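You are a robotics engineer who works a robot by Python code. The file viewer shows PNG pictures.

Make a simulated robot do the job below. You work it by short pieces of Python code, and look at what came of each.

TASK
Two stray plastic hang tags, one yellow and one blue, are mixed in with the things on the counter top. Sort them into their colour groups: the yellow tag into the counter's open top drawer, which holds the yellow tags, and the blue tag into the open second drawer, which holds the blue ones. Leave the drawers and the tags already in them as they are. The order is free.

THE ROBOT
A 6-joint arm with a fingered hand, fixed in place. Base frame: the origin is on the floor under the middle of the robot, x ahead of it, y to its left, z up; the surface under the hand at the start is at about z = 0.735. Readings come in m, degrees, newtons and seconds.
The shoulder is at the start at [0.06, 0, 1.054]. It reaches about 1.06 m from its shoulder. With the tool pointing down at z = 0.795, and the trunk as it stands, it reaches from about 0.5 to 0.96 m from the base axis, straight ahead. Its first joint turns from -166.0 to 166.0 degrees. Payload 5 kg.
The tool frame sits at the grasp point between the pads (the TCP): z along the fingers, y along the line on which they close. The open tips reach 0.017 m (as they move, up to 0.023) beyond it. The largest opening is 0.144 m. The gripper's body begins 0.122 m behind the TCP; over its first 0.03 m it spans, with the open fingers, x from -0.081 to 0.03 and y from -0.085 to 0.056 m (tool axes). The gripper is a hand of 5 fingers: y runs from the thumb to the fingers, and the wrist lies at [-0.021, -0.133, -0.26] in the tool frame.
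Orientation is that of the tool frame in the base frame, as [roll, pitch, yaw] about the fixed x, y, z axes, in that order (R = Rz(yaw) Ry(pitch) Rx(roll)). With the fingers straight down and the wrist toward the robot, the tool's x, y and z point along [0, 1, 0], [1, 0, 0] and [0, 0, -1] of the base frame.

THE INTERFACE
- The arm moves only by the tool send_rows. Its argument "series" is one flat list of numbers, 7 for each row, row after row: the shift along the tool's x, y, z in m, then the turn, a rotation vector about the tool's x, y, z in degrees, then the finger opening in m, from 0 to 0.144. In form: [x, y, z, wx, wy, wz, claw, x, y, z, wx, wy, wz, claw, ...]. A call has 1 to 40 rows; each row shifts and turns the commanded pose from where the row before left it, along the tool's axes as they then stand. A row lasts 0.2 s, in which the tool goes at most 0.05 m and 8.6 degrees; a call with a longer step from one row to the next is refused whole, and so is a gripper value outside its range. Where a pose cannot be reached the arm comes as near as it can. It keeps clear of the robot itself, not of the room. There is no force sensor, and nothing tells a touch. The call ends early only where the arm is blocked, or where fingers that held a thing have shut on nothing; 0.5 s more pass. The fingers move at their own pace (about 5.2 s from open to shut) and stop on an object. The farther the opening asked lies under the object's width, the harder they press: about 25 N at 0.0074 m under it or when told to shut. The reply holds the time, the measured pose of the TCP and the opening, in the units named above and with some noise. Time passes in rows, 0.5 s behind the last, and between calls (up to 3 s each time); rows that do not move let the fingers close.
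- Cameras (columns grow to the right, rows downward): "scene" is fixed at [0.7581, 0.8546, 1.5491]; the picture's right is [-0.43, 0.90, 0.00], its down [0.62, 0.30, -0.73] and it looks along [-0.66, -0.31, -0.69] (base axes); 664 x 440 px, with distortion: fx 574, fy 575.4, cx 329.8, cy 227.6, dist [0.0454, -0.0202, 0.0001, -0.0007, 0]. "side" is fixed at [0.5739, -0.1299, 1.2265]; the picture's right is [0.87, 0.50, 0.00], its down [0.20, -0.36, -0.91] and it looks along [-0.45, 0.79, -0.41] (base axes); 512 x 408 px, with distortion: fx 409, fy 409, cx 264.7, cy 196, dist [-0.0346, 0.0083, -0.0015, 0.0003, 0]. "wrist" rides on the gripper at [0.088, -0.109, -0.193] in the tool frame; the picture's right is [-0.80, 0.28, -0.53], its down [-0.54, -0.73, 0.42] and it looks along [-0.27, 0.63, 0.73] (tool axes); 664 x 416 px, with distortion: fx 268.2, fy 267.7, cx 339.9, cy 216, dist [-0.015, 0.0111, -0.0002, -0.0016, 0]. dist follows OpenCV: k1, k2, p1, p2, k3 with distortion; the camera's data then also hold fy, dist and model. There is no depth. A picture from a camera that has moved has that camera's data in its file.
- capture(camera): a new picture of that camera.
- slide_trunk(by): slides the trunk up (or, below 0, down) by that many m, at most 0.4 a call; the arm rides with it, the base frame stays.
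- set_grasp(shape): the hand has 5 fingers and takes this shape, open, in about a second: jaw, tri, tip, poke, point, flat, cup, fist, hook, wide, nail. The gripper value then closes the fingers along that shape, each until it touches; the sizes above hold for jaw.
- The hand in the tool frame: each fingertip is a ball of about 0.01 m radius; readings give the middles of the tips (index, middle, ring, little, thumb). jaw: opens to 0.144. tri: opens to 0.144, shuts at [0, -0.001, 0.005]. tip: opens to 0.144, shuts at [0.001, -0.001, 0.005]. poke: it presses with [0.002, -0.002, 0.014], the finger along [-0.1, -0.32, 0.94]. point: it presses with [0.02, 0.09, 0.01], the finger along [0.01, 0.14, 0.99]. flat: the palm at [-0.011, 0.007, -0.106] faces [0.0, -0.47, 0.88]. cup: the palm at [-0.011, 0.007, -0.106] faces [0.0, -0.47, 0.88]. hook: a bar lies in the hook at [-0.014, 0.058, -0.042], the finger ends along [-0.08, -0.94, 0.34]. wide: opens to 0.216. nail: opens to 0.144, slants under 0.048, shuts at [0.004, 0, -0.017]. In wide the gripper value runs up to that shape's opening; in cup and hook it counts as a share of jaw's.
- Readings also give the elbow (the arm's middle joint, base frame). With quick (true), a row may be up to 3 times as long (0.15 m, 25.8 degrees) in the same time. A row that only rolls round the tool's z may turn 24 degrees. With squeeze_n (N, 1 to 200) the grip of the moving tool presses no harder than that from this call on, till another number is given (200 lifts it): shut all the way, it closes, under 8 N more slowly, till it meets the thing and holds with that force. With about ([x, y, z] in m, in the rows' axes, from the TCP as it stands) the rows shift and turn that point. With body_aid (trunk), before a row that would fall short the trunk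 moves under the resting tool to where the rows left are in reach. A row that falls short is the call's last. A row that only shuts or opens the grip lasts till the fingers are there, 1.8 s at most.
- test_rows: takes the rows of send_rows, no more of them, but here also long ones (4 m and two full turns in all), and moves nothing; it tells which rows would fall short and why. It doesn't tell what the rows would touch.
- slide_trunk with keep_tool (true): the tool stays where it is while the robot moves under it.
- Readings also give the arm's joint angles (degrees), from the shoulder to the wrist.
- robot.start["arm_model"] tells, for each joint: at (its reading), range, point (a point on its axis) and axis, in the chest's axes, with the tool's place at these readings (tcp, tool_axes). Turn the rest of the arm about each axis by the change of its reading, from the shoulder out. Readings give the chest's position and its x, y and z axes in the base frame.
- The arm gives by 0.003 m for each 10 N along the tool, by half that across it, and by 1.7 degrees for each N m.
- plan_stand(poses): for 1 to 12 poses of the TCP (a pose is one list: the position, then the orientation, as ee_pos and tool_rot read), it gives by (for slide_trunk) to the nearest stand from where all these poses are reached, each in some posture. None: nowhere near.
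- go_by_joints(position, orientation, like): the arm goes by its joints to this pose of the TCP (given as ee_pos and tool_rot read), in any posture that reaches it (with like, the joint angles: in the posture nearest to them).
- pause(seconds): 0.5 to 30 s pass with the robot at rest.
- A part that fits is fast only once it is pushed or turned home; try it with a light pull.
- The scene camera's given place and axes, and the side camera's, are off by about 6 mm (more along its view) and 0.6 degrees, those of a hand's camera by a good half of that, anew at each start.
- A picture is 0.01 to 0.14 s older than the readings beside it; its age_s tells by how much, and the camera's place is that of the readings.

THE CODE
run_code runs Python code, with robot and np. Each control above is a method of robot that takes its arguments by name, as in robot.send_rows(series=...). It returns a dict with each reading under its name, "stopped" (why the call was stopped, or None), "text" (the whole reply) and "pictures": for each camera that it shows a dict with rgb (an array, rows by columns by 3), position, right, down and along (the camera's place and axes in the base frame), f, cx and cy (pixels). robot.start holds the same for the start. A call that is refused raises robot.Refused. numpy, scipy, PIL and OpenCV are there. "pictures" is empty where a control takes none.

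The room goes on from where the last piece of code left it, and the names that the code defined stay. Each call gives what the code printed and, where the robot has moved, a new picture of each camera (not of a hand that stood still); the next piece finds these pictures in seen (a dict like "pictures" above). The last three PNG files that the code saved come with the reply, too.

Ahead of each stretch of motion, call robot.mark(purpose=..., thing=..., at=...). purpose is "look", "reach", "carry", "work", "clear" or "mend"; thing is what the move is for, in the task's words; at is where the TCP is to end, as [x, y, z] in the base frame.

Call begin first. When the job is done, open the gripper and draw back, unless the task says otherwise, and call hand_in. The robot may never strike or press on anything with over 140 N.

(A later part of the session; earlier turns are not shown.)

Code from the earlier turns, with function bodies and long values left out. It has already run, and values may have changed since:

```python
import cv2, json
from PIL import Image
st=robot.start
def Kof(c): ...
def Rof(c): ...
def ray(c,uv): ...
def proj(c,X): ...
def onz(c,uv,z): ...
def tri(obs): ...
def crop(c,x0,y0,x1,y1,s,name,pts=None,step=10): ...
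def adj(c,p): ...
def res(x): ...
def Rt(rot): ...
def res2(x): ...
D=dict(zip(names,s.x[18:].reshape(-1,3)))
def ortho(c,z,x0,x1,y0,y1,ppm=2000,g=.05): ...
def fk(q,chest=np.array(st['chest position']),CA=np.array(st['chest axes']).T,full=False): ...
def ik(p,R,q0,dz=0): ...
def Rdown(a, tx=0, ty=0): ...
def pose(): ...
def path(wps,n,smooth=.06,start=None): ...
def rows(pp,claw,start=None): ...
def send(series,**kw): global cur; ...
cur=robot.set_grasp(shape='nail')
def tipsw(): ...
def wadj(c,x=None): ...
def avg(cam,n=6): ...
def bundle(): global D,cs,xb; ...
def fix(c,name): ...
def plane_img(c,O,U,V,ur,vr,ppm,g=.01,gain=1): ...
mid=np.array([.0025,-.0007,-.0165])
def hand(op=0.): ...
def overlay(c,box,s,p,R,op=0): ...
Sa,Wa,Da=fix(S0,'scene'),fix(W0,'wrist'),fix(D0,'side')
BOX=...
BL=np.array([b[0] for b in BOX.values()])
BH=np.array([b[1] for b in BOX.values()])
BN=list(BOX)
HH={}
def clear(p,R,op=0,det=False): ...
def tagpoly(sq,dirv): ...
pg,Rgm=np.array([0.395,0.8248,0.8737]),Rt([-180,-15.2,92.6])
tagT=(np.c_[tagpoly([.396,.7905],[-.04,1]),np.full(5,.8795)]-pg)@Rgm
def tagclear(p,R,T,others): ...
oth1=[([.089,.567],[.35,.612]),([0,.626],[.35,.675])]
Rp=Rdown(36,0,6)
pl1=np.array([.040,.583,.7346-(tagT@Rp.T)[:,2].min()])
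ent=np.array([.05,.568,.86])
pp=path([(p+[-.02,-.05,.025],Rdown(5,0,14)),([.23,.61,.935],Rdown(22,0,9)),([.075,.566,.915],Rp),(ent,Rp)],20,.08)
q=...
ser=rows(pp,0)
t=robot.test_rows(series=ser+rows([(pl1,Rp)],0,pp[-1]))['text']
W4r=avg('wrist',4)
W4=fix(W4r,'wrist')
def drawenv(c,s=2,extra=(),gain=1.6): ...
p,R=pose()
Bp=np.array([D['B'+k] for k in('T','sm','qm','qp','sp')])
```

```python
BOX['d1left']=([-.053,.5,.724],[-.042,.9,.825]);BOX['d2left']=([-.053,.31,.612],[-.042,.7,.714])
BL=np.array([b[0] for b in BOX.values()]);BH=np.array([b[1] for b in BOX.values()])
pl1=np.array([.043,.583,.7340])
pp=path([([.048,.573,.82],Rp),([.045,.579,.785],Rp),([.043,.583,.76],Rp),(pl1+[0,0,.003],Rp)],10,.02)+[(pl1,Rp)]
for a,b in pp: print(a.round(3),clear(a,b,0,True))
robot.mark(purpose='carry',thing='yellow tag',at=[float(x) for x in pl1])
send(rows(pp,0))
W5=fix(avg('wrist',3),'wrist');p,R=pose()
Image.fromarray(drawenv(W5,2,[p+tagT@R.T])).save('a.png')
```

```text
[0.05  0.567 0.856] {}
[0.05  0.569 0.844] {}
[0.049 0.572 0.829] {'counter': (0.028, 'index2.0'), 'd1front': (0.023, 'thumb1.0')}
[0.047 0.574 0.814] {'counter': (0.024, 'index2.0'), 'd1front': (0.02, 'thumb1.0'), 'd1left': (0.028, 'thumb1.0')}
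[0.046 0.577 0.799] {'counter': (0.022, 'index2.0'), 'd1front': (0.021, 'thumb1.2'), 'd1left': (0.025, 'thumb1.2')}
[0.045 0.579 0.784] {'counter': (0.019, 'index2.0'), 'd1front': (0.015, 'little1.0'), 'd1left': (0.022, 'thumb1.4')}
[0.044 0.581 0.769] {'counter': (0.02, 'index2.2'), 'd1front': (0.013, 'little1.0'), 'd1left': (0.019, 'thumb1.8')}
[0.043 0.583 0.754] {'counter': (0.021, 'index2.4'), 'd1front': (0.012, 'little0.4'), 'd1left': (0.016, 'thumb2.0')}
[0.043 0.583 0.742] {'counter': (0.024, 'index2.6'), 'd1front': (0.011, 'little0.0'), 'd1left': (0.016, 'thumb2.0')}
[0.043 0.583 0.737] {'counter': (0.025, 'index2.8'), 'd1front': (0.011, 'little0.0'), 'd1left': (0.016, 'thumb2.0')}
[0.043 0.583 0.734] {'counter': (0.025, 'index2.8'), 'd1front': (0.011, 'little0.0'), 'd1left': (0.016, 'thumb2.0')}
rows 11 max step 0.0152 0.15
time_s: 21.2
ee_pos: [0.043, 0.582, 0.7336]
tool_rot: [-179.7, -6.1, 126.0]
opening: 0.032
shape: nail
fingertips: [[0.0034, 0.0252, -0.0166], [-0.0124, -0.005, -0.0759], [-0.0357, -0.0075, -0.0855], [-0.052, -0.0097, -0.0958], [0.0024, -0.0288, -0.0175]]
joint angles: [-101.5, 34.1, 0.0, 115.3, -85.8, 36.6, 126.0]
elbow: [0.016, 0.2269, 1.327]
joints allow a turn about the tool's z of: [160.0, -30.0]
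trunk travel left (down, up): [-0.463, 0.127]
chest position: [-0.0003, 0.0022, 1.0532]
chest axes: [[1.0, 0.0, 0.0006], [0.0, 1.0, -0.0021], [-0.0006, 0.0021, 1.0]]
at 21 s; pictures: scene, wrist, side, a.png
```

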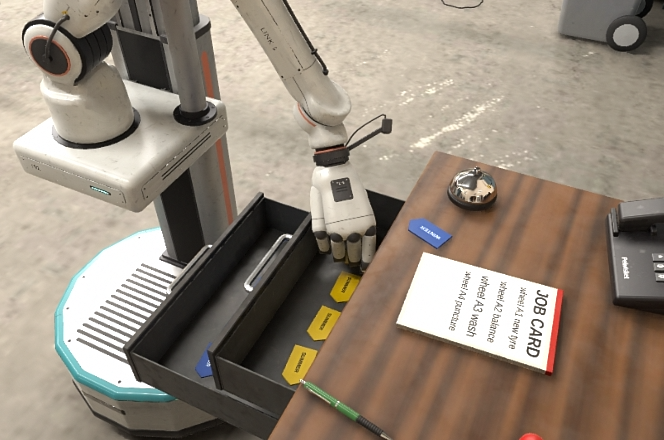

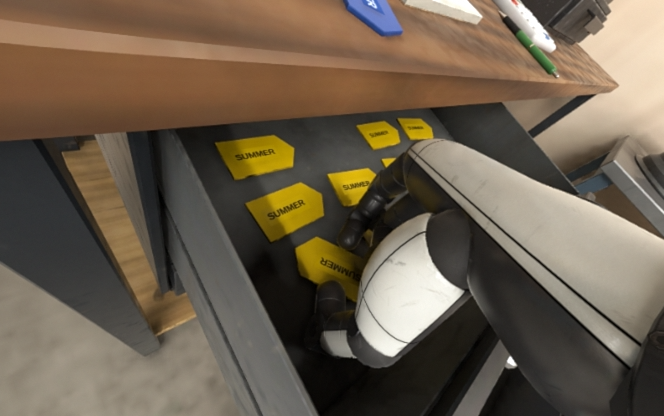

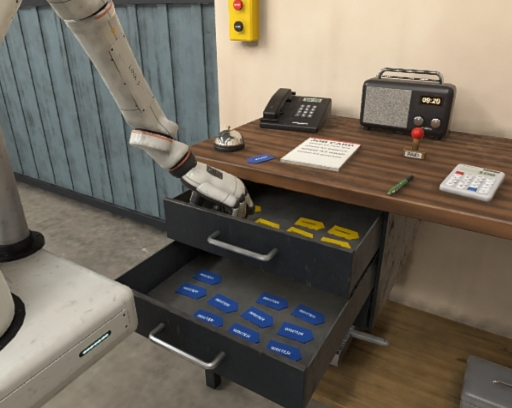

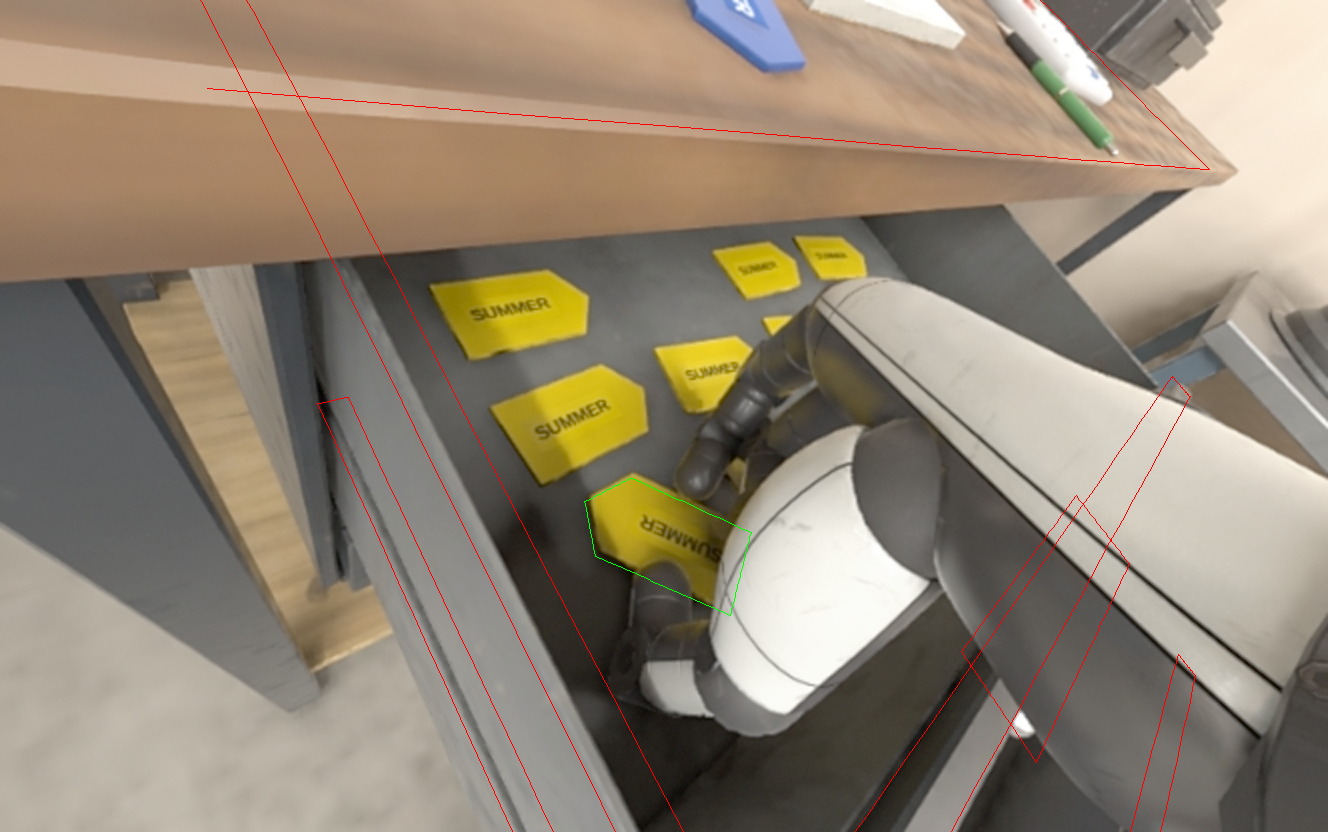

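```python
Image.fromarray(np.hstack([plane_img(c,[0,0,.8824],[1,0,0],[0,1,0],(-.11,.15),(.65,.82),2600,g=.02,gain=1.5) for c in (Sa,W4)])).save('a.png')
print(tri([(Sa,(476.3,168)),(Da,(229,126.5)),(W4,(96,14))]))
sqB=(D['Bqm']+D['Bqp'])[:2]/2;dB=D['BT'][:2]-sqB;dB/=np.linalg.norm(dB);cB=sqB+dB*.034;aB=np.degrees(np.arctan2(dB[0],-dB[1]));print(cB,aB)
for th in (0,3,6,9):
    Rb=Rdown(aB,0,th);gb=np.r_[cB,.8903]-Rb@mid
    print(th,gb.round(4),ik(gb,Rb,st['joint angles']),ik(gb+[0,0,.05],Rb,st['joint angles'])[0][3].round(1),clear(gb,Rb,.005,True))
Rb=Rdown(aB,0,5);gb=np.r_[cB,.8903]-Rb@mid
tagB=(np.c_[tagpoly(sqB,dB),np.full(5,.8795)]-gb)@Rb
oth2=[([.088,.38],[.35,.425]),([0,.437],[.35,.49])]
for a in range(10,91,10):
  for ty in (0,5):
    R=Rdown(a,0,ty);z=.624-(tagB@R.T)[:,2].min();best=(-1,)
    for x in np.arange(.012,.066,.004):
      for y in np.arange(.37,.425,.003):
        p=np.array([x,y,z]);c=min(clear(p,R,.005),tagclear(p,R,tagB,oth2)+.005)
        if c>best[0]: best=(c,p)
    p=best[1];pc=min(max(clear(p+[0,dy,h],R,.005) for dy in np.arange(-.03,.031,.003)) for h in np.arange(0,.22,.01))
    print(a,ty,round(best[0],4),p.round(3),'way',round(pc,4),clear(p,R,.005,True),ik(p,R,cur['joint angles'])[0].round(0))
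```

```text
(array([-0.04904792,  0.75076084,  0.93983402]), [array([0.6, 0.8]), array([-0.7, -0.8]), array([4. , 3.5])])
[0.07073452 0.71141633] -20.096850484198697
0 [0.0705 0.7088 0.8738] (array([-99.44400832,  64.065132  ,   0.        ,  37.0103049 ,
       -73.47554847, 121.14139101,  78.87799117]), np.float64(4.4266424026316043e-07)) 31.7 {'counter': (-0.0, 'index0.0'), 'bell': (-0.001, 'thumb1.8'), 'card': (0.013, 'index0.4')}
3 [0.0708 0.7096 0.8737] (array([-99.93312821,  60.4518984 ,   0.        ,  43.77230481,
       -70.75374987, 114.49521091,  86.35063744]), np.float64(2.8907829964026476e-08)) 39.8 {'counter': (-0.0, 'thumb0.0'), 'bell': (-0.002, 'thumb1.8'), 'card': (0.013, 'index0.4')}
6 [0.0711 0.7105 0.8736] (array([-100.43316876,   57.53547151,    0.        ,   49.32949015,
        -69.11951399,  108.93450332,   92.83858031]), np.float64(2.996471015012097e-09)) 46.0 {'counter': (-0.0, 'thumb0.0'), 'bell': (-0.003, 'thumb1.8'), 'card': (0.014, 'index0.4')}
9 [0.0714 0.7113 0.8736] (array([-100.9429238 ,   55.07077123,    0.        ,   54.14366568,
        -68.21163342,  104.07302018,   98.78769813]), np.float64(4.1688860152874456e-10)) 51.2 {'counter': (-0.0, 'thumb0.0'), 'bell': (-0.004, 'thumb1.8'), 'card': (0.014, 'index0.4')}
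10 0 0.0055 [0.052 0.397 0.621] way 0.0055 {'d1front': (0.007, 'cam0.0'), 'd1left': (0.017, 'cam0.0'), 'd2front': (0.006, 'little2.6'), 'd2left': (0.009, 'thumb2.0')} [-111.   44.    0.  127.  -80.   46.  154.]
10 5 0.0006 [0.044 0.403 0.618] way 0.0023 {'d1front': (0.019, 'cam0.0'), 'd1left': (0.029, 'cam0.0'), 'd2front': (0.001, 'little2.8'), 'd2left': (0.002, 'thumb2.0')} [-113.   45.    0.  128.  -87.   45.  166.]
20 0 0.008 [0.052 0.394 0.621] way 0.0109 {'d2front': (0.01, 'little2.6'), 'd2left': (0.011, 'thumb2.0')} [-111.   43.    0.  131.  -93.   44.  159.]
20 5 0.0027 [0.044 0.397 0.618] way 0.0051 {'d2front': (0.003, 'little2.8'), 'd2left': (0.005, 'thumb2.0')} [-112.   44.    0.  133. -101.   43.  172.]
30 0 0.0105 [0.048 0.391 0.621] way 0.0107 {'d2front': (0.012, 'little1.0'), 'd2left': (0.011, 'thumb2.0')} [-111.   43.    0.  135. -106.   43.  164.]
30 5 0.0078 [0.044 0.394 0.618] way 0.01 {'d2front': (0.008, 'little0.0'), 'd2left': (0.01, 'thumb2.0')} [-111.   43.    0.  137. -117.   43.  177.]
40 0 0.0127 [0.048 0.388 0.621] way 0.0072 {'d2front': (0.013, 'little0.0'), 'd2left': (0.016, 'thumb2.0')} [-109.   42.    0.  138. -122.   43.  169.]
40 5 0.0095 [0.04  0.391 0.618] way 0.0095 {'d2front': (0.01, 'little0.0'), 'd2left': (0.013, 'thumb2.0'), 'platform': (0.017, 'wrist2.0')} [-109.   43.    0.  140. -132.   45.  181.]
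50 0 0.0102 [0.036 0.394 0.621] way 0.0085 {'d2front': (0.012, 'thumb2.0'), 'd2left': (0.012, 'thumb2.0'), 'platform': (0.024, 'wrist2.0')} [-109.   42.    0.  140. -134.   44.  171.]
50 5 0.0075 [0.028 0.397 0.618] way 0.0089 {'d2front': (0.01, 'thumb2.0'), 'd2left': (0.009, 'thumb2.0'), 'platform': (0.012, 'wrist2.0')} [-108.   43.    0.  141. -145.   46.  181.]
60 0 0.0073 [0.024 0.4   0.621] way 0.0088 {'d1front': (0.026, 'index2.6'), 'd2front': (0.01, 'thumb2.0'), 'd2left': (0.009, 'thumb2.0'), 'platform': (0.02, 'wrist2.0')} [-107.   42.    0.  141. -147.   45.  171.]
60 5 0.0065 [0.016 0.403 0.618] way 0.0065 {'d1front': (0.028, 'index2.6'), 'd2front': (0.009, 'thumb2.0'), 'd2left': (0.007, 'thumb2.0'), 'platform': (0.011, 'wrist2.0')} [-105.   43.    0.  142. -157.   48.  180.]
70 0 0.0094 [0.016 0.406 0.621] way 0.0054 {'d1front': (0.019, 'index2.6'), 'd2front': (0.009, 'thumb2.0'), 'd2left': (0.011, 'thumb2.2'), 'platform': (0.02, 'wrist2.0')} [-104.   42.    0.  141. -160.   46.  171.]
70 5 0.0083 [0.012 0.409 0.618] way 0.0055 {'d1front': (0.02, 'index2.6'), 'd2front': (0.01, 'thumb2.0'), 'd2left': (0.013, 'thumb2.0'), 'platform': (0.014, 'wrist2.0')} [-101.   43.    0.  142. -171.   48.  179.]
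80 0 0.0087 [0.012 0.412 0.621] way 0.0035 {'d1front': (0.013, 'index2.6'), 'h1': (0.029, 'little3.0'), 'd2front': (0.011, 'thumb2.0'), 'd2left': (0.016, 'thumb2.4'), 'platform': (0.023, 'wrist2.0')} [-100.   42.    0.  141. -173.   46.  170.]
80 5 0.0088 [0.012 0.412 0.618] way 0.003 {'d1front': (0.016, 'index2.6'), 'd2front': (0.01, 'thumb2.0'), 'd2left': (0.024, 'thumb2.4'), 'platform': (0.019, 'wrist2.0')} [ -96.   43.    0.  142. -184.   49.  177.]
90 0 0.0085 [0.012 0.412 0.621] way 0.0017 {'d1front': (0.015, 'index2.6'), 'h1': (0.024, 'little3.2'), 'd2front': (0.009, 'thumb2.0'), 'd2left': (0.026, 'thumb2.6'), 'platform': (0.025, 'wrist2.0')} [ -96.   42.    0.  142. -187.   47.  168.]
90 5 0.0085 [0.012 0.412 0.618] way 0.0007 {'d1front': (0.016, 'index2.6'), 'h1': (0.03, 'little3.2'), 'd2front': (0.009, 'thumb2.0'), 'platform': (0.024, 'wrist2.0')} [ -91.   43.    0.  141. -198.   48.  175.]
at 21 s; pictures: a.png
```

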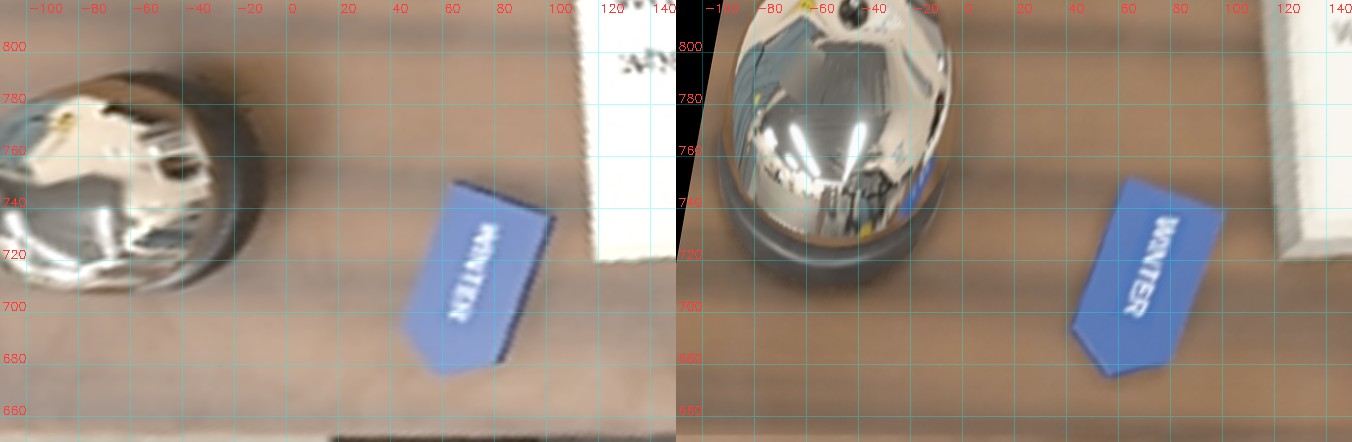

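```python
BOX.pop('bell',None);BL=np.array([b[0] for b in BOX.values()]);BH=np.array([b[1] for b in BOX.values()]);BN=list(BOX)
def bellc(p,R,op=.005):
    H,_=hand(op);X=p+H[:,:3]@R.T
    return min((np.linalg.norm(X-[-.049,.75,.888],axis=1)-.041-H[:,3]).min(),(np.linalg.norm(X-[-.049,.75,.935],axis=1)-.009-H[:,3]).min())
Rb=Rdown(aB);gb=np.r_[cB,.8903]-Rb@np.array([.003,-.0018,-.0165]);print(gb,bellc(gb,Rb))
p,R=pose()
pp=path([([.043,.583,.76],Rp),([.045,.579,.785],Rp),([.048,.574,.82],Rp),([.053,.574,.87],Rp),([.06,.59,.915],Rdown(28,0,5)),(gb+[.005,-.015,.052],Rb),(gb+[0,0,.03],Rb)],22,.04)
q=cur['joint angles']
for a,b in pp:
    q,e=ik(a,b,q);print(a.round(3),q.round(0),round(e,4),round(clear(a,b,.005),3),round(bellc(a,b),3))
ser=rows(pp,.042);t=robot.test_rows(series=ser)['text'];print(t)
k=next(i for i,(a,b) in enumerate(pp) if a[2]>.86)+1
if t.startswith('every') and min(min(clear(a,b,.005),bellc(a,b)) for a,b in pp)>.009:
    robot.mark(purpose='clear',thing='yellow tag',at=[float(x) for x in pp[k-1][0]])
    send([0,0,0,0,0,0,.042]+ser[:7*k])
    Wr=fix(robot.capture(camera='wrist')['pictures']['wrist'],'wrist')
    Image.fromarray(plane_img(Wr,[0,0,.7376],[1,0,0],[0,1,0],(-.08,.18),(.48,.72),3000,g=.02,gain=1.6)).save('a.png')
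    if cur['stopped'] is None:
        robot.mark(purpose='reach',thing='blue tag',at=[float(x) for x in gb])
        send(ser[7*k:]);cmd=pp[-1]
        W6=fix(avg('wrist',3),'wrist');S6=fix(avg('scene',3),'scene')
        Image.fromarray(np.hstack([plane_img(c,[0,0,.8824],[1,0,0],[0,1,0],(-.02,.14),(.65,.79),4000,gain=1.5) for c in (Sa,W6)])).save('b.png')
```

```text
[0.0713941 0.7079805 0.8738   ] 0.008308861366639017
[0.043 0.582 0.737] [-102.   34.    0.  115.  -85.   37.  125.] 0.0 0.01 0.125
[0.043 0.582 0.748] [-102.   33.    0.  115.  -83.   37.  123.] 0.0 0.011 0.128
[0.044 0.581 0.764] [-102.   31.    0.  116.  -81.   38.  120.] 0.0 0.012 0.133
[0.045 0.579 0.786] [-102.   28.    0.  116.  -78.   39.  116.] 0.0 0.016 0.135
[0.047 0.576 0.81 ] [-101.   24.    0.  117.  -75.   40.  111.] 0.0 0.018 0.141
[0.05  0.574 0.835] [-101.   21.    0.  117.  -72.   42.  106.] 0.0 0.024 0.147
[0.052 0.575 0.86 ] [-101.   18.    0.  117.  -68.   44.  100.] 0.0 0.032 0.149
[0.055 0.579 0.882] [-101.   17.    0.  114.  -66.   48.   96.] 0.0 0.038 0.149
[0.058 0.585 0.9  ] [-101.   17.    0.  111.  -64.   53.   93.] 0.0 0.047 0.146
[0.06  0.594 0.913] [-101.   19.    0.  107.  -63.   58.   91.] 0.0 0.054 0.139
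[0.062 0.604 0.916] [-102.   22.    0.  102.  -63.   64.   91.] 0.0 0.052 0.128
[0.064 0.615 0.918] [-102.   25.    0.   97.  -63.   70.   91.] 0.0 0.049 0.113
[0.066 0.627 0.919] [-102.   28.    0.   91.  -63.   76.   90.] 0.0 0.047 0.098
[0.068 0.638 0.92 ] [-101.   32.    0.   85.  -63.   82.   89.] 0.0 0.046 0.084
[0.069 0.649 0.921] [-101.   36.    0.   79.  -64.   89.   88.] 0.0 0.047 0.072
[0.071 0.66  0.922] [-101.   40.    0.   71.  -65.   96.   87.] 0.0 0.048 0.06
[0.073 0.671 0.924] [-100.   45.    0.   63.  -67.  104.   85.] 0.0 0.049 0.05
[0.075 0.682 0.924] [-100.   50.    0.   54.  -70.  112.   82.] 0.0 0.05 0.043
[0.075 0.692 0.922] [-99.  55.   0.  46. -73. 119.  79.] 0.0 0.048 0.037
[0.074 0.7   0.914] [-99.  59.   0.  40. -75. 123.  76.] 0.0 0.04 0.028
[0.072 0.706 0.906] [-99.  62.   0.  36. -76. 125.  75.] 0.0 0.031 0.021
[0.071 0.708 0.904] [-99.  63.   0.  35. -76. 125.  75.] 0.0 0.028 0.019
rows 22 max step 0.0254 5.24
every row is in reach
fingertips at the last pose, as now bent (base frame): [[0.095, 0.704, 0.919], [0.061, 0.699, 0.979], [0.051, 0.678, 0.989], [0.043, 0.664, 0.998], [0.044, 0.721, 0.921]]
time_s: 24.4
ee_pos: [0.0541, 0.5804, 0.8818]
tool_rot: [-179.9, -5.4, 123.9]
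opening: 0.0411
shape: nail
fingertips: [[0.0017, 0.0317, -0.0154], [-0.0124, -0.0049, -0.0674], [-0.0354, -0.0109, -0.0794], [-0.0508, -0.0122, -0.0878], [0.0021, -0.0323, -0.0178]]
joint angles: [-100.8, 16.7, 0.0, 114.5, -65.3, 47.6, 95.3]
elbow: [0.0351, 0.1371, 1.3812]
joints allow a turn about the tool's z of: [160.0, -40.0]
trunk travel left (down, up): [-0.463, 0.127]
chest position: [-0.0002, 0.002, 1.0532]
chest axes: [[1.0, 0.0, 0.0006], [0.0, 1.0, -0.0019], [-0.0006, 0.0019, 1.0]]
time_s: 27.6
ee_pos: [0.0694, 0.71, 0.9033]
tool_rot: [179.9, 0.0, 70.1]
opening: 0.0411
shape: nail
fingertips: [[0.0017, 0.0317, -0.0154], [-0.0124, -0.0049, -0.0674], [-0.0354, -0.0109, -0.0794], [-0.0508, -0.0122, -0.0878], [0.0021, -0.0323, -0.0178]]
joint angles: [-99.5, 62.1, 0.0, 36.0, -76.1, 124.9, 75.0]
elbow: [0.006, 0.325, 1.1858]
joints allow a turn about the tool's z of: [0.0, -100.0]
trunk travel left (down, up): [-0.463, 0.127]
chest position: [-0.0012, 0.0035, 1.0536]
chest axes: [[1.0, 0.0, 0.0007], [0.0, 1.0, -0.0027], [-0.0007, 0.0027, 1.0]]
at 28 s; pictures: scene, wrist, side, a.png, b.png
```

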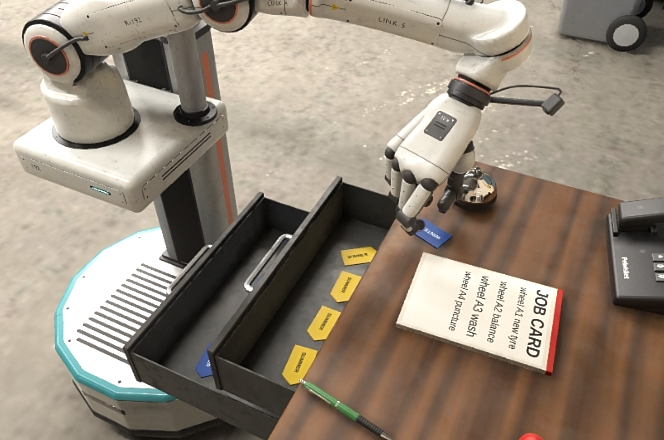

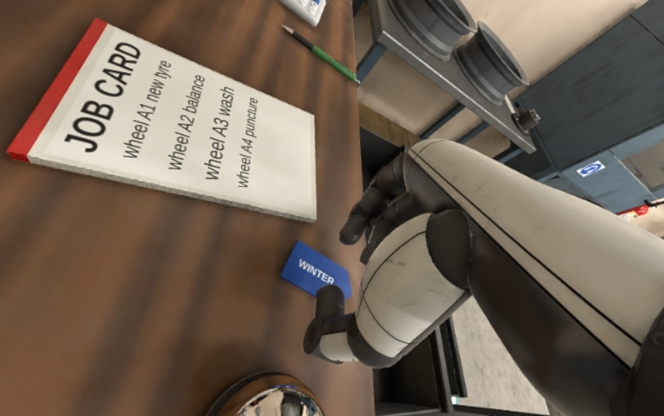

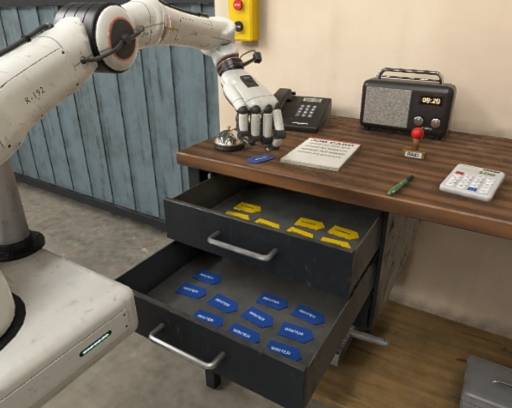

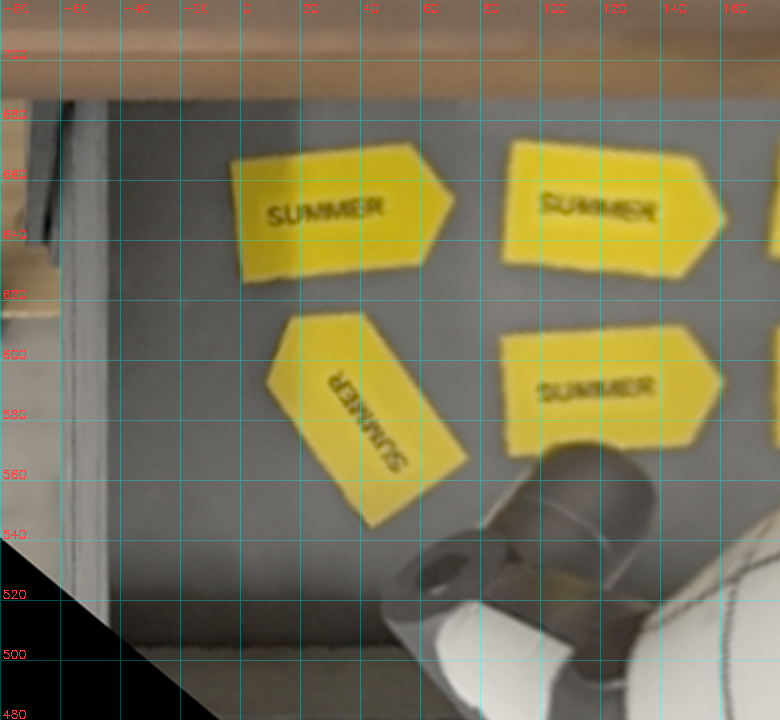

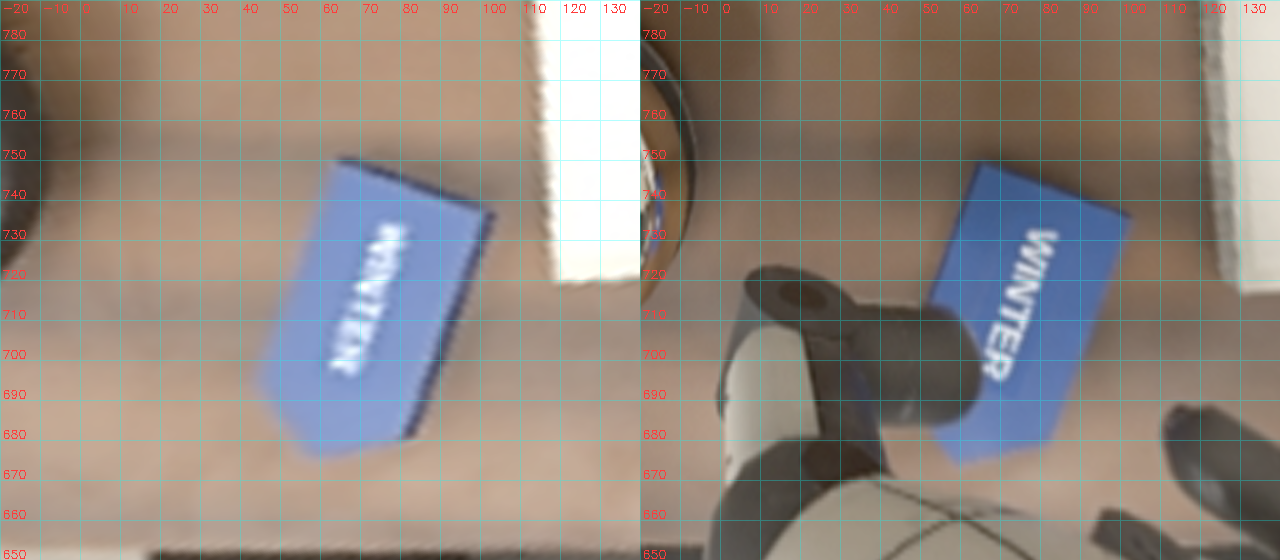

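```python
p,R=pose();gb=np.array([.0718,.7082,.8735])
pp=[(np.r_[p[:2]+(gb[:2]-p[:2])*f,gb[2]+h],Rb) for f,h in zip([.4,.85,1,1,1],[.024,.014,.006,.002,0])]
robot.mark(purpose='reach',thing='blue tag',at=[float(x) for x in gb])
send(rows(pp,.042));print(tipsw())
W6=fix(avg('wrist',3),'wrist');S6=fix(avg('scene',3),'scene')
Image.fromarray(np.hstack([plane_img(c,[0,0,.8824],[1,0,0],[0,1,0],(-.02,.14),(.65,.79),4000,gain=1.5) for c in (S6,W6)])).save('b.png')
```

```text
rows 5 max step 0.0101 0.22
time_s: 28.9
ee_pos: [0.0734, 0.7072, 0.8759]
tool_rot: [179.6, -0.1, 70.1]
opening: 0.0417
shape: nail
fingertips: [[0.0019, 0.0306, -0.0161], [-0.0124, -0.0049, -0.0674], [-0.0354, -0.0109, -0.0794], [-0.0508, -0.0122, -0.0878], [0.0021, -0.0323, -0.0178]]
joint angles: [-99.3, 62.0, 0.0, 40.3, -72.7, 119.3, 80.5]
elbow: [0.0086, 0.3248, 1.1839]
joints allow a turn about the tool's z of: [10.0, -90.0]
trunk travel left (down, up): [-0.463, 0.127]
chest position: [-0.0012, 0.0033, 1.0537]
chest axes: [[1.0, 0.0, 0.0007], [0.0, 1.0, -0.0024], [-0.0007, 0.0024, 1.0]]
[[0.10270346 0.69858267 0.89221653]
 [0.06408954 0.69725787 0.9432424 ]
 [0.05053336 0.6776824  0.95516006]
 [0.04400905 0.66365066 0.96352389]
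 [0.04361694 0.72018205 0.89347771]]
at 29 s; pictures: scene, wrist, side, b.png
```

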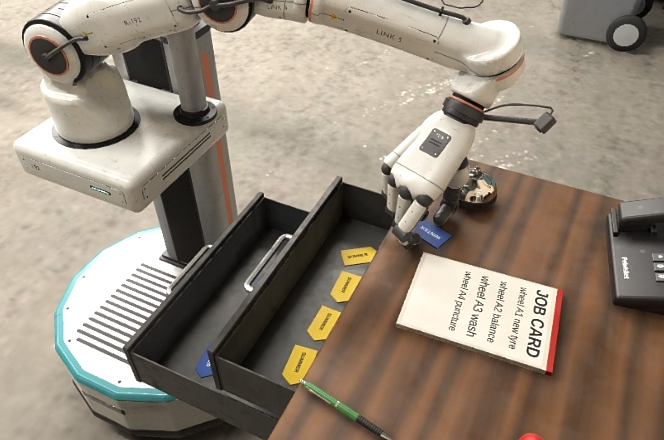

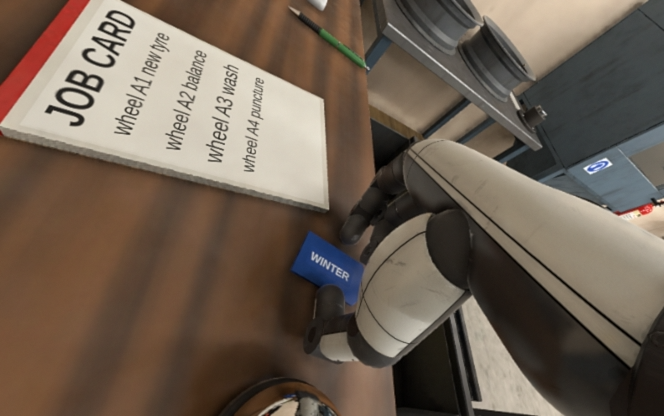

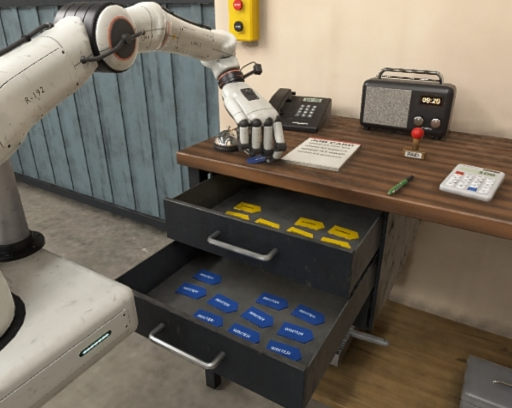

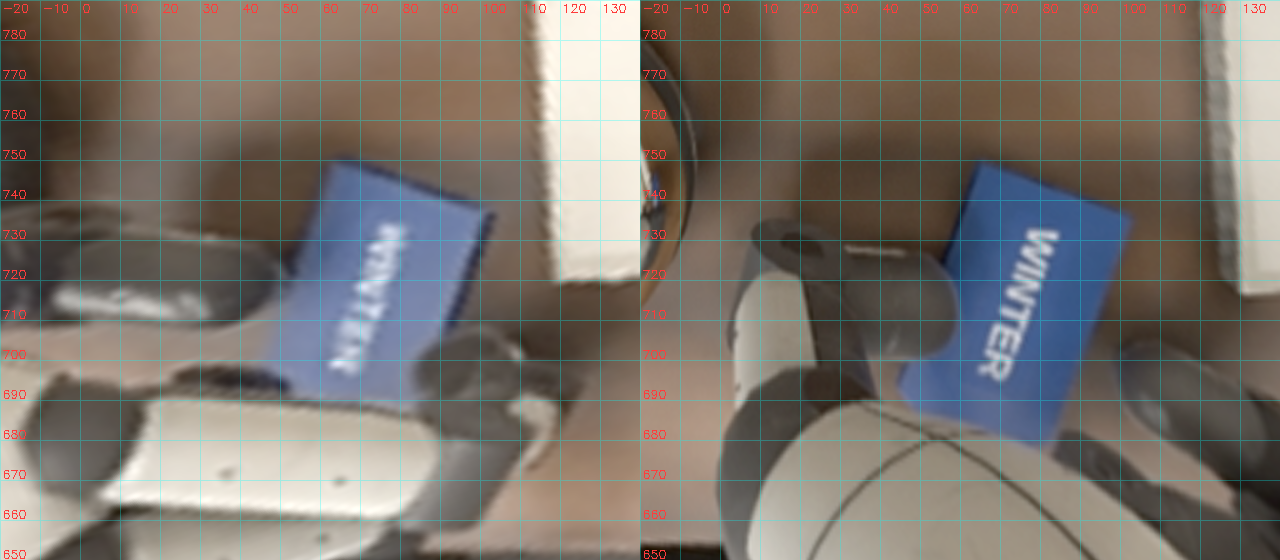

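```python
p,R=pose()
send(rows([(p+[0,0,-.0006],R)]*2,[.042,0]),squeeze_n=5);print(tipsw())
pg2,Rg2=pose();W7=fix(robot.capture(camera='wrist')['pictures']['wrist'],'wrist')
if .024<cur['opening']<.037:
    robot.mark(purpose='carry',thing='blue tag',at=[.048,.391,.621])
    send(rows([(pg2+[dx,-dy,h],Rg2) for h,dx,dy in ((.004,0,0),(.012,0,0),(.02,0,0),(.028,.0005,.001),(.036,.001,.003))],0))
    W8=fix(avg('wrist',3),'wrist')
    Image.fromarray(np.hstack([crop(c,280,205,380,335,6,None) for c in (W7,W8)])).save('b.png')
```

```text
rows 2 max step 0.0006 0.0
time_s: 30.1
ee_pos: [0.0735, 0.7076, 0.8755]
tool_rot: [179.7, -0.2, 70.1]
opening: 0.0333
shape: nail
fingertips: [[0.0028, 0.0261, -0.0165], [-0.0124, -0.0049, -0.0741], [-0.0348, -0.01, -0.0836], [-0.0507, -0.0104, -0.093], [0.003, -0.0289, -0.0176]]
joint angles: [-99.3, 62.0, 0.0, 40.2, -72.6, 119.2, 80.5]
elbow: [0.0079, 0.3266, 1.1857]
joints allow a turn about the tool's z of: [10.0, -90.0]
trunk travel left (down, up): [-0.463, 0.127]
chest position: [-0.0012, 0.0034, 1.0537]
chest axes: [[1.0, 0.0, 0.0006], [0.0, 1.0, -0.0025], [-0.0006, 0.0025, 1.0]]
[[0.09889324 0.70132381 0.8921461 ]
 [0.06421914 0.69749727 0.94952959]
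 [0.05174126 0.6781567  0.95892451]
 [0.0458957  0.66332826 0.96826673]
 [0.0472398  0.72023178 0.89295881]]
rows 5 max step 0.0083 0.0
time_s: 31.6
ee_pos: [0.0748, 0.7059, 0.9099]
tool_rot: [179.7, -0.2, 70.1]
opening: 0.0317
shape: nail
fingertips: [[0.0028, 0.0261, -0.0165], [-0.0127, -0.0038, -0.0816], [-0.0348, -0.0078, -0.0898], [-0.0519, -0.0084, -0.0981], [0.0028, -0.0293, -0.0169]]
joint angles: [-99.2, 60.0, 0.0, 39.0, -75.2, 123.4, 76.2]
elbow: [0.007, 0.3199, 1.2009]
joints allow a turn about the tool's z of: [0.0, -100.0]
trunk travel left (down, up): [-0.463, 0.127]
chest position: [-0.0012, 0.0035, 1.0536]
chest axes: [[1.0, 0.0, 0.0007], [0.0, 1.0, -0.0027], [-0.0007, 0.0027, 1.0]]
at 32 s; pictures: scene, wrist, side, b.png
```

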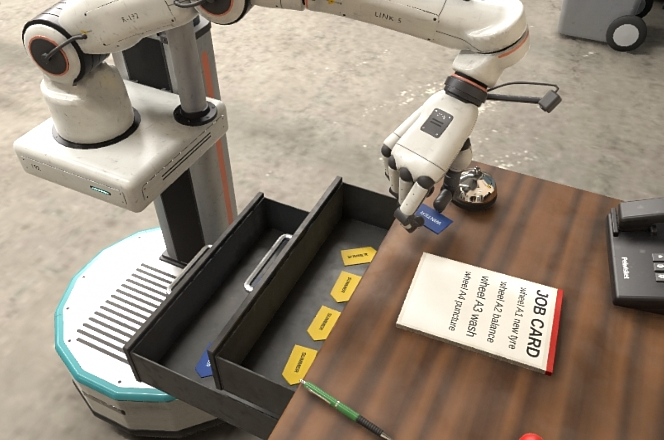

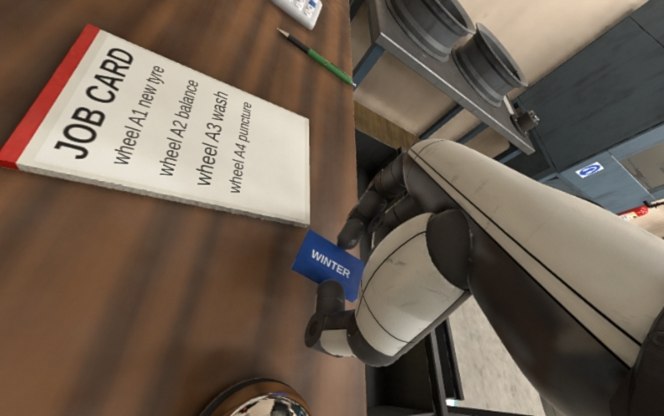

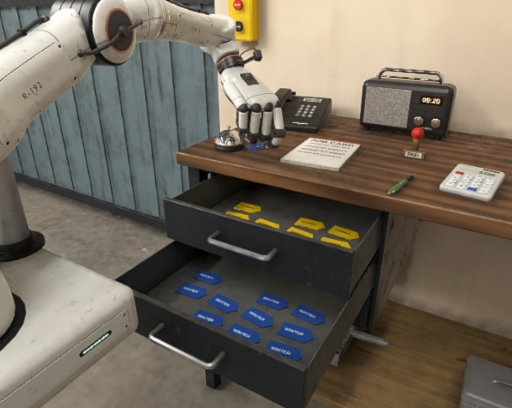

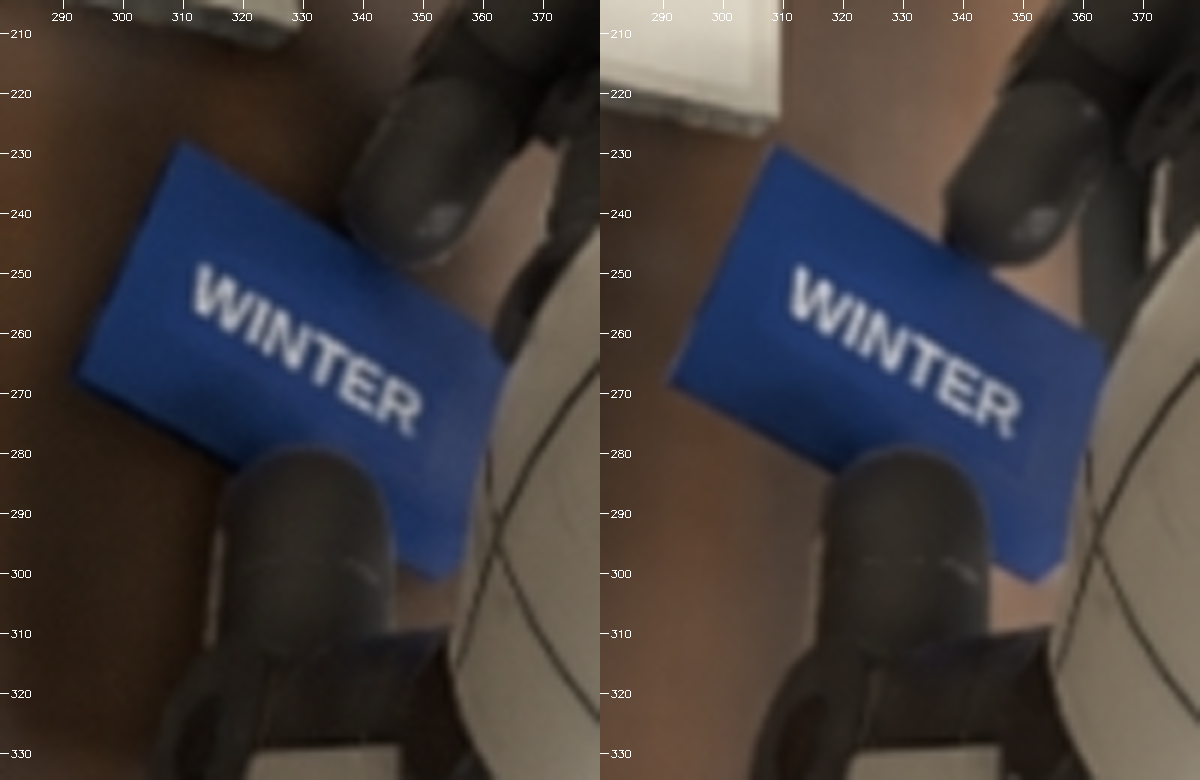

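```python
c1=onz(W7,(309.6,227.6),.8824);c2=onz(W7,(292,266.7),.8824);sq=(c1+c2)[:2]/2;e=(c1-c2)[:2];dd=np.array([e[1],-e[0]]);print(sq,dd/np.linalg.norm(dd),np.linalg.norm(e))
tagB=(np.c_[tagpoly(sq,dB),np.full(5,.8795)]-pg2)@Rg2;print(tagB.round(4))
print('pole',onz(Sa,(193,114),.875),onz(Sa,(173,114),.875),'arm base',onz(Sa,(95,127),.875))
Rq=Rdown(31,0,-1);pl2=np.array([.048,.391,.624-(tagB@Rq.T)[:,2].min()]);print(pl2,tagclear(pl2,Rq,tagB,oth2),clear(pl2,Rq,.005,True))
for h in np.arange(0,.25,.02):
    best=max((clear(pl2+[dx,dy,h],Rq,.005),dx,dy) for dy in np.arange(-.03,.031,.003) for dx in (0,.005,.01));print(round(h,2),np.round(best,3))
p,R=pose()
ent2=np.array([.05,.392,.765])
pp=path([([.075,.62,.92],Rdown(0)),([.055,.40,.895],Rq),([.05,.39,.82],Rq),(ent2,Rq)],21,.07)
pd=path([([.05,.396,.69],Rq),([.049,.395,.65],Rq),(pl2+[0,0,.003],Rq)],10,.02,pp[-1])+[(pl2,Rq)]
q=cur['joint angles']
for a,b in pp+pd:
    q,e=ik(a,b,q);print(a.round(3),q.round(0),round(e,4),clear(a,b,0,True))
ser=rows(pp,0);print(robot.test_rows(series=ser+rows(pd,0,pp[-1]))['text'])
```

```text
[0.08665529 0.74227552] [-0.32637435 -0.94524059] 0.04000130485634088
[[ 0.037   0.0209 -0.0038]
 [-0.0235  0.0207 -0.004 ]
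 [-0.0369  0.0003 -0.0041]
 [-0.0233 -0.0199 -0.0042]
 [ 0.0372 -0.0197 -0.004 ]]
pole [-0.05658833  0.15515757  0.875     ] [-0.03820505  0.11806951  0.875     ] arm base [0.06976968 0.00734652 0.875     ]
[0.048      0.391      0.62088531] 0.0034529430911766634 {'d2front': (0.013, 'little1.0'), 'd2left': (0.01, 'thumb2.0')}
0.0 [0.02  0.01  0.024]
0.02 [0.02  0.01  0.009]
0.04 [ 0.014  0.    -0.   ]
0.06 [ 0.016  0.    -0.009]
0.08 [ 0.014  0.    -0.012]
0.1 [ 0.017  0.01  -0.018]
0.12 [ 0.029  0.01  -0.03 ]
0.14 [ 0.035  0.01  -0.03 ]
0.16 [ 0.042  0.01  -0.03 ]
0.18 [ 0.05  0.   -0.03]
0.2 [ 0.062  0.    -0.03 ]
0.22 [ 0.076  0.    -0.03 ]
0.24 [ 0.093  0.    -0.03 ]
[0.075 0.703 0.91 ] [-99.  60.   0.  40. -75. 122.  77.] 0.0 {}
[0.075 0.694 0.911] [-100.   56.    0.   47.  -72.  117.   80.] 0.0 {}
[0.075 0.679 0.913] [-100.   50.    0.   56.  -69.  110.   83.] 0.0 {}
[0.075 0.661 0.915] [-100.   44.    0.   66.  -67.  103.   86.] 0.0 {}
[0.075 0.641 0.917] [-101.   39.    0.   75.  -65.   96.   88.] 0.0 {}
[0.074 0.618 0.918] [-101.   33.    0.   84.  -64.   90.   89.] 0.0 {}
[0.073 0.595 0.917] [-102.   29.    0.   91.  -63.   85.   90.] 0.0 {}
[0.07  0.57  0.914] [-103.   24.    0.   98.  -63.   80.   92.] 0.0 {}
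[0.068 0.544 0.911] [-103.   20.    0.  105.  -63.   76.   93.] 0.0 {}
[0.066 0.519 0.909] [-104.   16.    0.  112.  -63.   72.   94.] 0.0 {}
[0.064 0.494 0.906] [-105.   11.    0.  118.  -64.   69.   95.] 0.0 {}
[0.061 0.469 0.903] [-106.    7.    0.  123.  -64.   66.   96.] 0.0 {}
[0.059 0.444 0.9  ] [-107.    3.    0.  129.  -65.   63.   96.] 0.0 {}
[0.057 0.421 0.894] [-108.   -0.    0.  134.  -65.   61.   97.] 0.0 {}
[0.055 0.404 0.88 ] [-109.   -1.    0.  138.  -67.   58.   99.] 0.0 {}
[0.053 0.396 0.856] [-110.    1.    0.  140.  -69.   55.  105.] 0.0 {}
[0.051 0.392 0.828] [-110.    4.    0.  141.  -72.   52.  112.] 0.0 {}
[0.05  0.391 0.803] [-111.    9.    0.  142.  -75.   49.  118.] 0.0 {'h1': (0.029, 'index1.0')}
[0.05  0.392 0.782] [-111.   12.    0.  141.  -78.   47.  124.] 0.0 {'h1': (0.018, 'index1.0')}
[0.05  0.392 0.769] [-111.   14.    0.  141.  -80.   46.  127.] 0.0 {'h1': (0.012, 'index1.4')}
[0.05  0.392 0.765] [-111.   15.    0.  141.  -81.   46.  128.] 0.0 {'h1': (0.01, 'index1.4')}
[0.05  0.392 0.76 ] [-111.   16.    0.  141.  -82.   46.  129.] 0.0 {'h1': (0.008, 'index1.6')}
[0.05  0.393 0.746] [-110.   19.    0.  141.  -84.   45.  133.] 0.0 {'h1': (0.002, 'index2.0')}
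[0.05  0.394 0.729] [-110.   22.    0.  140.  -87.   44.  137.] 0.0 {'h1': (-0.001, 'index2.0')}
[0.05  0.395 0.711] [-110.   25.    0.  139.  -90.   43.  142.] 0.0 {'h1': (-0.001, 'index2.2'), 'd2left': (0.03, 'thumb1.0')}
[0.05  0.396 0.694] [-110.   29.    0.  138.  -93.   43.  146.] 0.0 {'h1': (0.001, 'index2.6'), 'd2left': (0.025, 'thumb1.0')}
[0.05  0.396 0.677] [-110.   32.    0.  137.  -96.   43.  150.] 0.0 {'h1': (0.005, 'index2.8'), 'd2front': (0.029, 'little1.0'), 'd2left': (0.021, 'thumb1.4')}
[0.049 0.395 0.66 ] [-110.   35.    0.  136.  -99.   42.  154.] 0.0 {'h1': (0.012, 'index3.0'), 'd2front': (0.019, 'little1.0'), 'd2left': (0.018, 'thumb1.8')}
[0.049 0.394 0.643] [-111.   39.    0.  135. -102.   42.  157.] 0.0 {'h1': (0.024, 'index3.0'), 'd2front': (0.016, 'little1.0'), 'd2left': (0.014, 'thumb2.0')}
[0.048 0.392 0.629] [-111.   41.    0.  135. -104.   42.  160.] 0.0 {'d2front': (0.014, 'little1.0'), 'd2left': (0.013, 'thumb2.0')}
[0.048 0.391 0.624] [-111.   42.    0.  134. -105.   43.  161.] 0.0 {'d2front': (0.013, 'little1.0'), 'd2left': (0.013, 'thumb2.0')}
[0.048 0.391 0.621] [-111.   43.    0.  134. -106.   43.  162.] 0.0 {'d2front': (0.013, 'little1.0'), 'd2left': (0.013, 'thumb2.0')}
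rows 21 max step 0.0282 4.65
rows 11 max step 0.0172 0.0
would fall short: row 10, 11, 12, 13, 14, 15, 16, 17, 18, 30, 31 (row 10: the arm would meet the robot's body; short by 0.012 m and 2.0 degrees; no clear posture reaches the last pose from here; it does with the tool turned by [-8.0, 13.0, 0.0] degrees about the base axes; with body_aid the robot looks for a place from which the rows are in reach)
fingertips at the last pose, as now bent (base frame): [[0.064, 0.406, 0.636], [0.047, 0.378, 0.702], [0.054, 0.357, 0.711], [0.063, 0.342, 0.719], [0.018, 0.377, 0.638]]
at 32 s; pictures: scene, wrist, side
```

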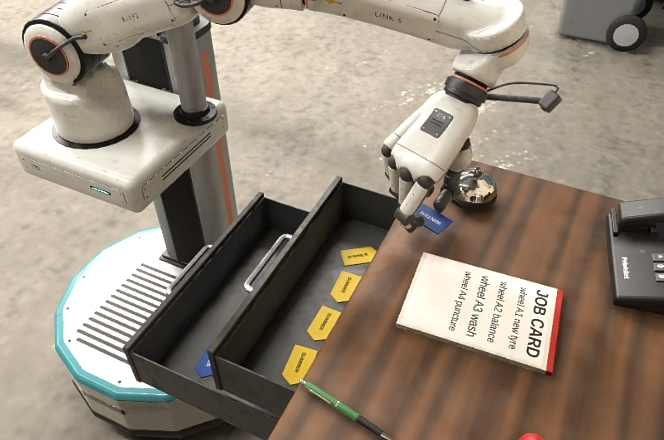

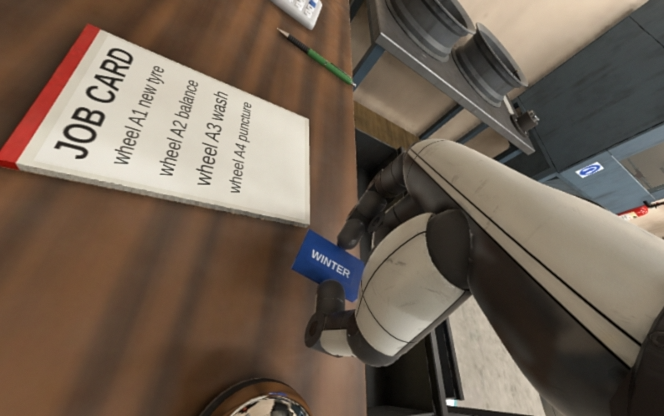

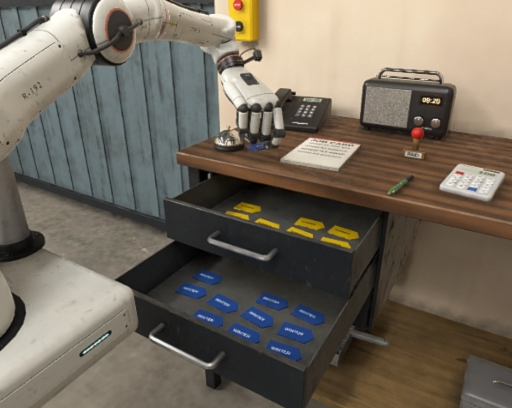

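```python
import io,contextlib
def test(pp,start=None):
    with contextlib.redirect_stdout(io.StringIO()): ser=rows(pp,0)
    return robot.test_rows(series=ser)['text'].split('\n')[0]
q0=[-110,40,0,134,-100,43,155]
for a,tx,ty,x,y in[(31,0,-1,.048,.391),(20,0,-3,.052,.39),(31,0,-6,.048,.386),(31,8,0,.045,.39),(31,-8,0,.045,.39),(45,0,-6,.04,.39),(45,8,-5,.04,.39),(45,-8,-5,.04,.39),(10,0,-5,.056,.39)]:
    R=Rdown(a,tx,ty);P_=np.array([x,y,.624-(tagB@R.T)[:,2].min()])
    w=[(np.array([.12,.6,.92]),Rdown(10)),(np.array([.12,.39,.88]),R),(np.array([.05,.37,.75]),R),(P_+[0,0,.03],R),(P_,R)]
    print(a,tx,ty,P_.round(3),(P_+R@[-.021,-.133,-.26]).round(3),ik(P_,R,q0)[0].round(0),round(clear(P_,R,.005),3),test(w))
```

```text
31 0 -1 [0.048 0.391 0.621] [-0.058  0.308  0.881] [-111.   43.    0.  134. -106.   43.  162.] 0.01 would fall short: row 3, 4, 5 (row 3: the arm would meet the robot's body; short by 0.065 m and 0.0 degrees; no clear posture reaches the last pose from here; it does with the tool turned by [-8.0, 13.0, 0.0] degrees about the base axes; with body_aid the robot looks for a place from which the rows are in reach)
20 0 -3 [0.052 0.39  0.622] [-0.07   0.338  0.883] [-111.   43.    0.  129.  -87.   45.  152.] 0.01 would fall short: row 3, 4, 5 (row 3: the arm would meet the robot's body; short by 0.09 m and 0.0 degrees; no clear posture reaches the last pose from here; it does with the tool turned by [-5.0, 14.0, -1.0] degrees about the base axes; with body_aid the robot looks for a place from which the rows are in reach)
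31 0 -6 [0.048 0.386 0.624] [-0.069  0.323  0.885] [-112.   42.    0.  132.  -95.   44.  149.] 0.007 would fall short: row 3, 4, 5 (row 3: the arm would meet the robot's body; short by 0.082 m and 0.0 degrees; no clear posture reaches the last pose from here; it does with the tool turned by [-8.0, 13.0, -2.0] degrees about the base axes; with body_aid the robot looks for a place from which the rows are in reach)
31 8 0 [0.045 0.39  0.623] [-0.026  0.323  0.899] [-105.   39.    0.  135. -104.   32.  160.] 0.016 would fall short: row 4, 5 (row 4: the arm would meet the robot's body; short by 0.1 m and 0.0 degrees; another posture of the arm reaches the last pose; with body_aid the robot looks for a place from which the rows are in reach)
31 -8 0 [0.045 0.39  0.623] [-0.088  0.286  0.862] [-117.   46.    0.  134. -107.   52.  166.] -0.0 would fall short: row 3, 4, 5 (row 3: the arm would meet the robot's body; short by 0.127 m and 0.0 degrees; no clear posture reaches the last pose from here; it does with the tool turned by [-15.0, 26.0, 0.0] degrees about the base axes; with body_aid the robot looks for a place from which the rows are in reach)
45 0 -6 [0.04  0.39  0.624] [-0.058  0.3    0.885] [-112.   42.    0.  136. -113.   43.  155.] 0.006 would fall short: row 3, 4, 5 (row 3: the arm would meet the robot's body; short by 0.056 m and 0.0 degrees; no clear posture reaches the last pose from here; it does with the tool turned by [-11.0, 11.0, -1.0] degrees about the base axes; with body_aid the robot looks for a place from which the rows are in reach)
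45 8 -5 [0.04  0.39  0.626] [-0.029  0.324  0.903] [-105.   39.    0.  135. -108.   32.  149.] 0.015 would fall short: row 4, 5 (row 4: the arm would meet the robot's body; short by 0.096 m and 0.0 degrees; the last pose is in reach with the trunk moved by 0.05 m; with body_aid the robot looks for a place from which the rows are in reach)
45 -8 -5 [0.04  0.39  0.626] [-0.08   0.272  0.866] [-117.   45.    0.  136. -118.   53.  161.] 0.0 would fall short: row 2, 3, 4, 5 (row 2: joint 3 at its end (1 is at the shoulder); short by 0.01 m and 2.0 degrees; no clear posture reaches the last pose from here; it does with the tool turned by [0.0, 15.0, 1.0] degrees about the base axes; with body_aid the robot looks for a place from which the rows are in reach)
10 0 -5 [0.056 0.39  0.623] [-0.075  0.369  0.884] [-110.   45.    0.  124.  -73.   48.  143.] -0.0 would fall short: row 3, 4, 5 (row 3: the arm would meet the robot's body; short by 0.09 m and 0.0 degrees; no clear posture reaches the last pose from here; it does with the tool turned by [-3.0, 15.0, -1.0] degrees about the base axes; with body_aid the robot looks for a place from which the rows are in reach)
at 32 s; pictures: scene, wrist, side
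```

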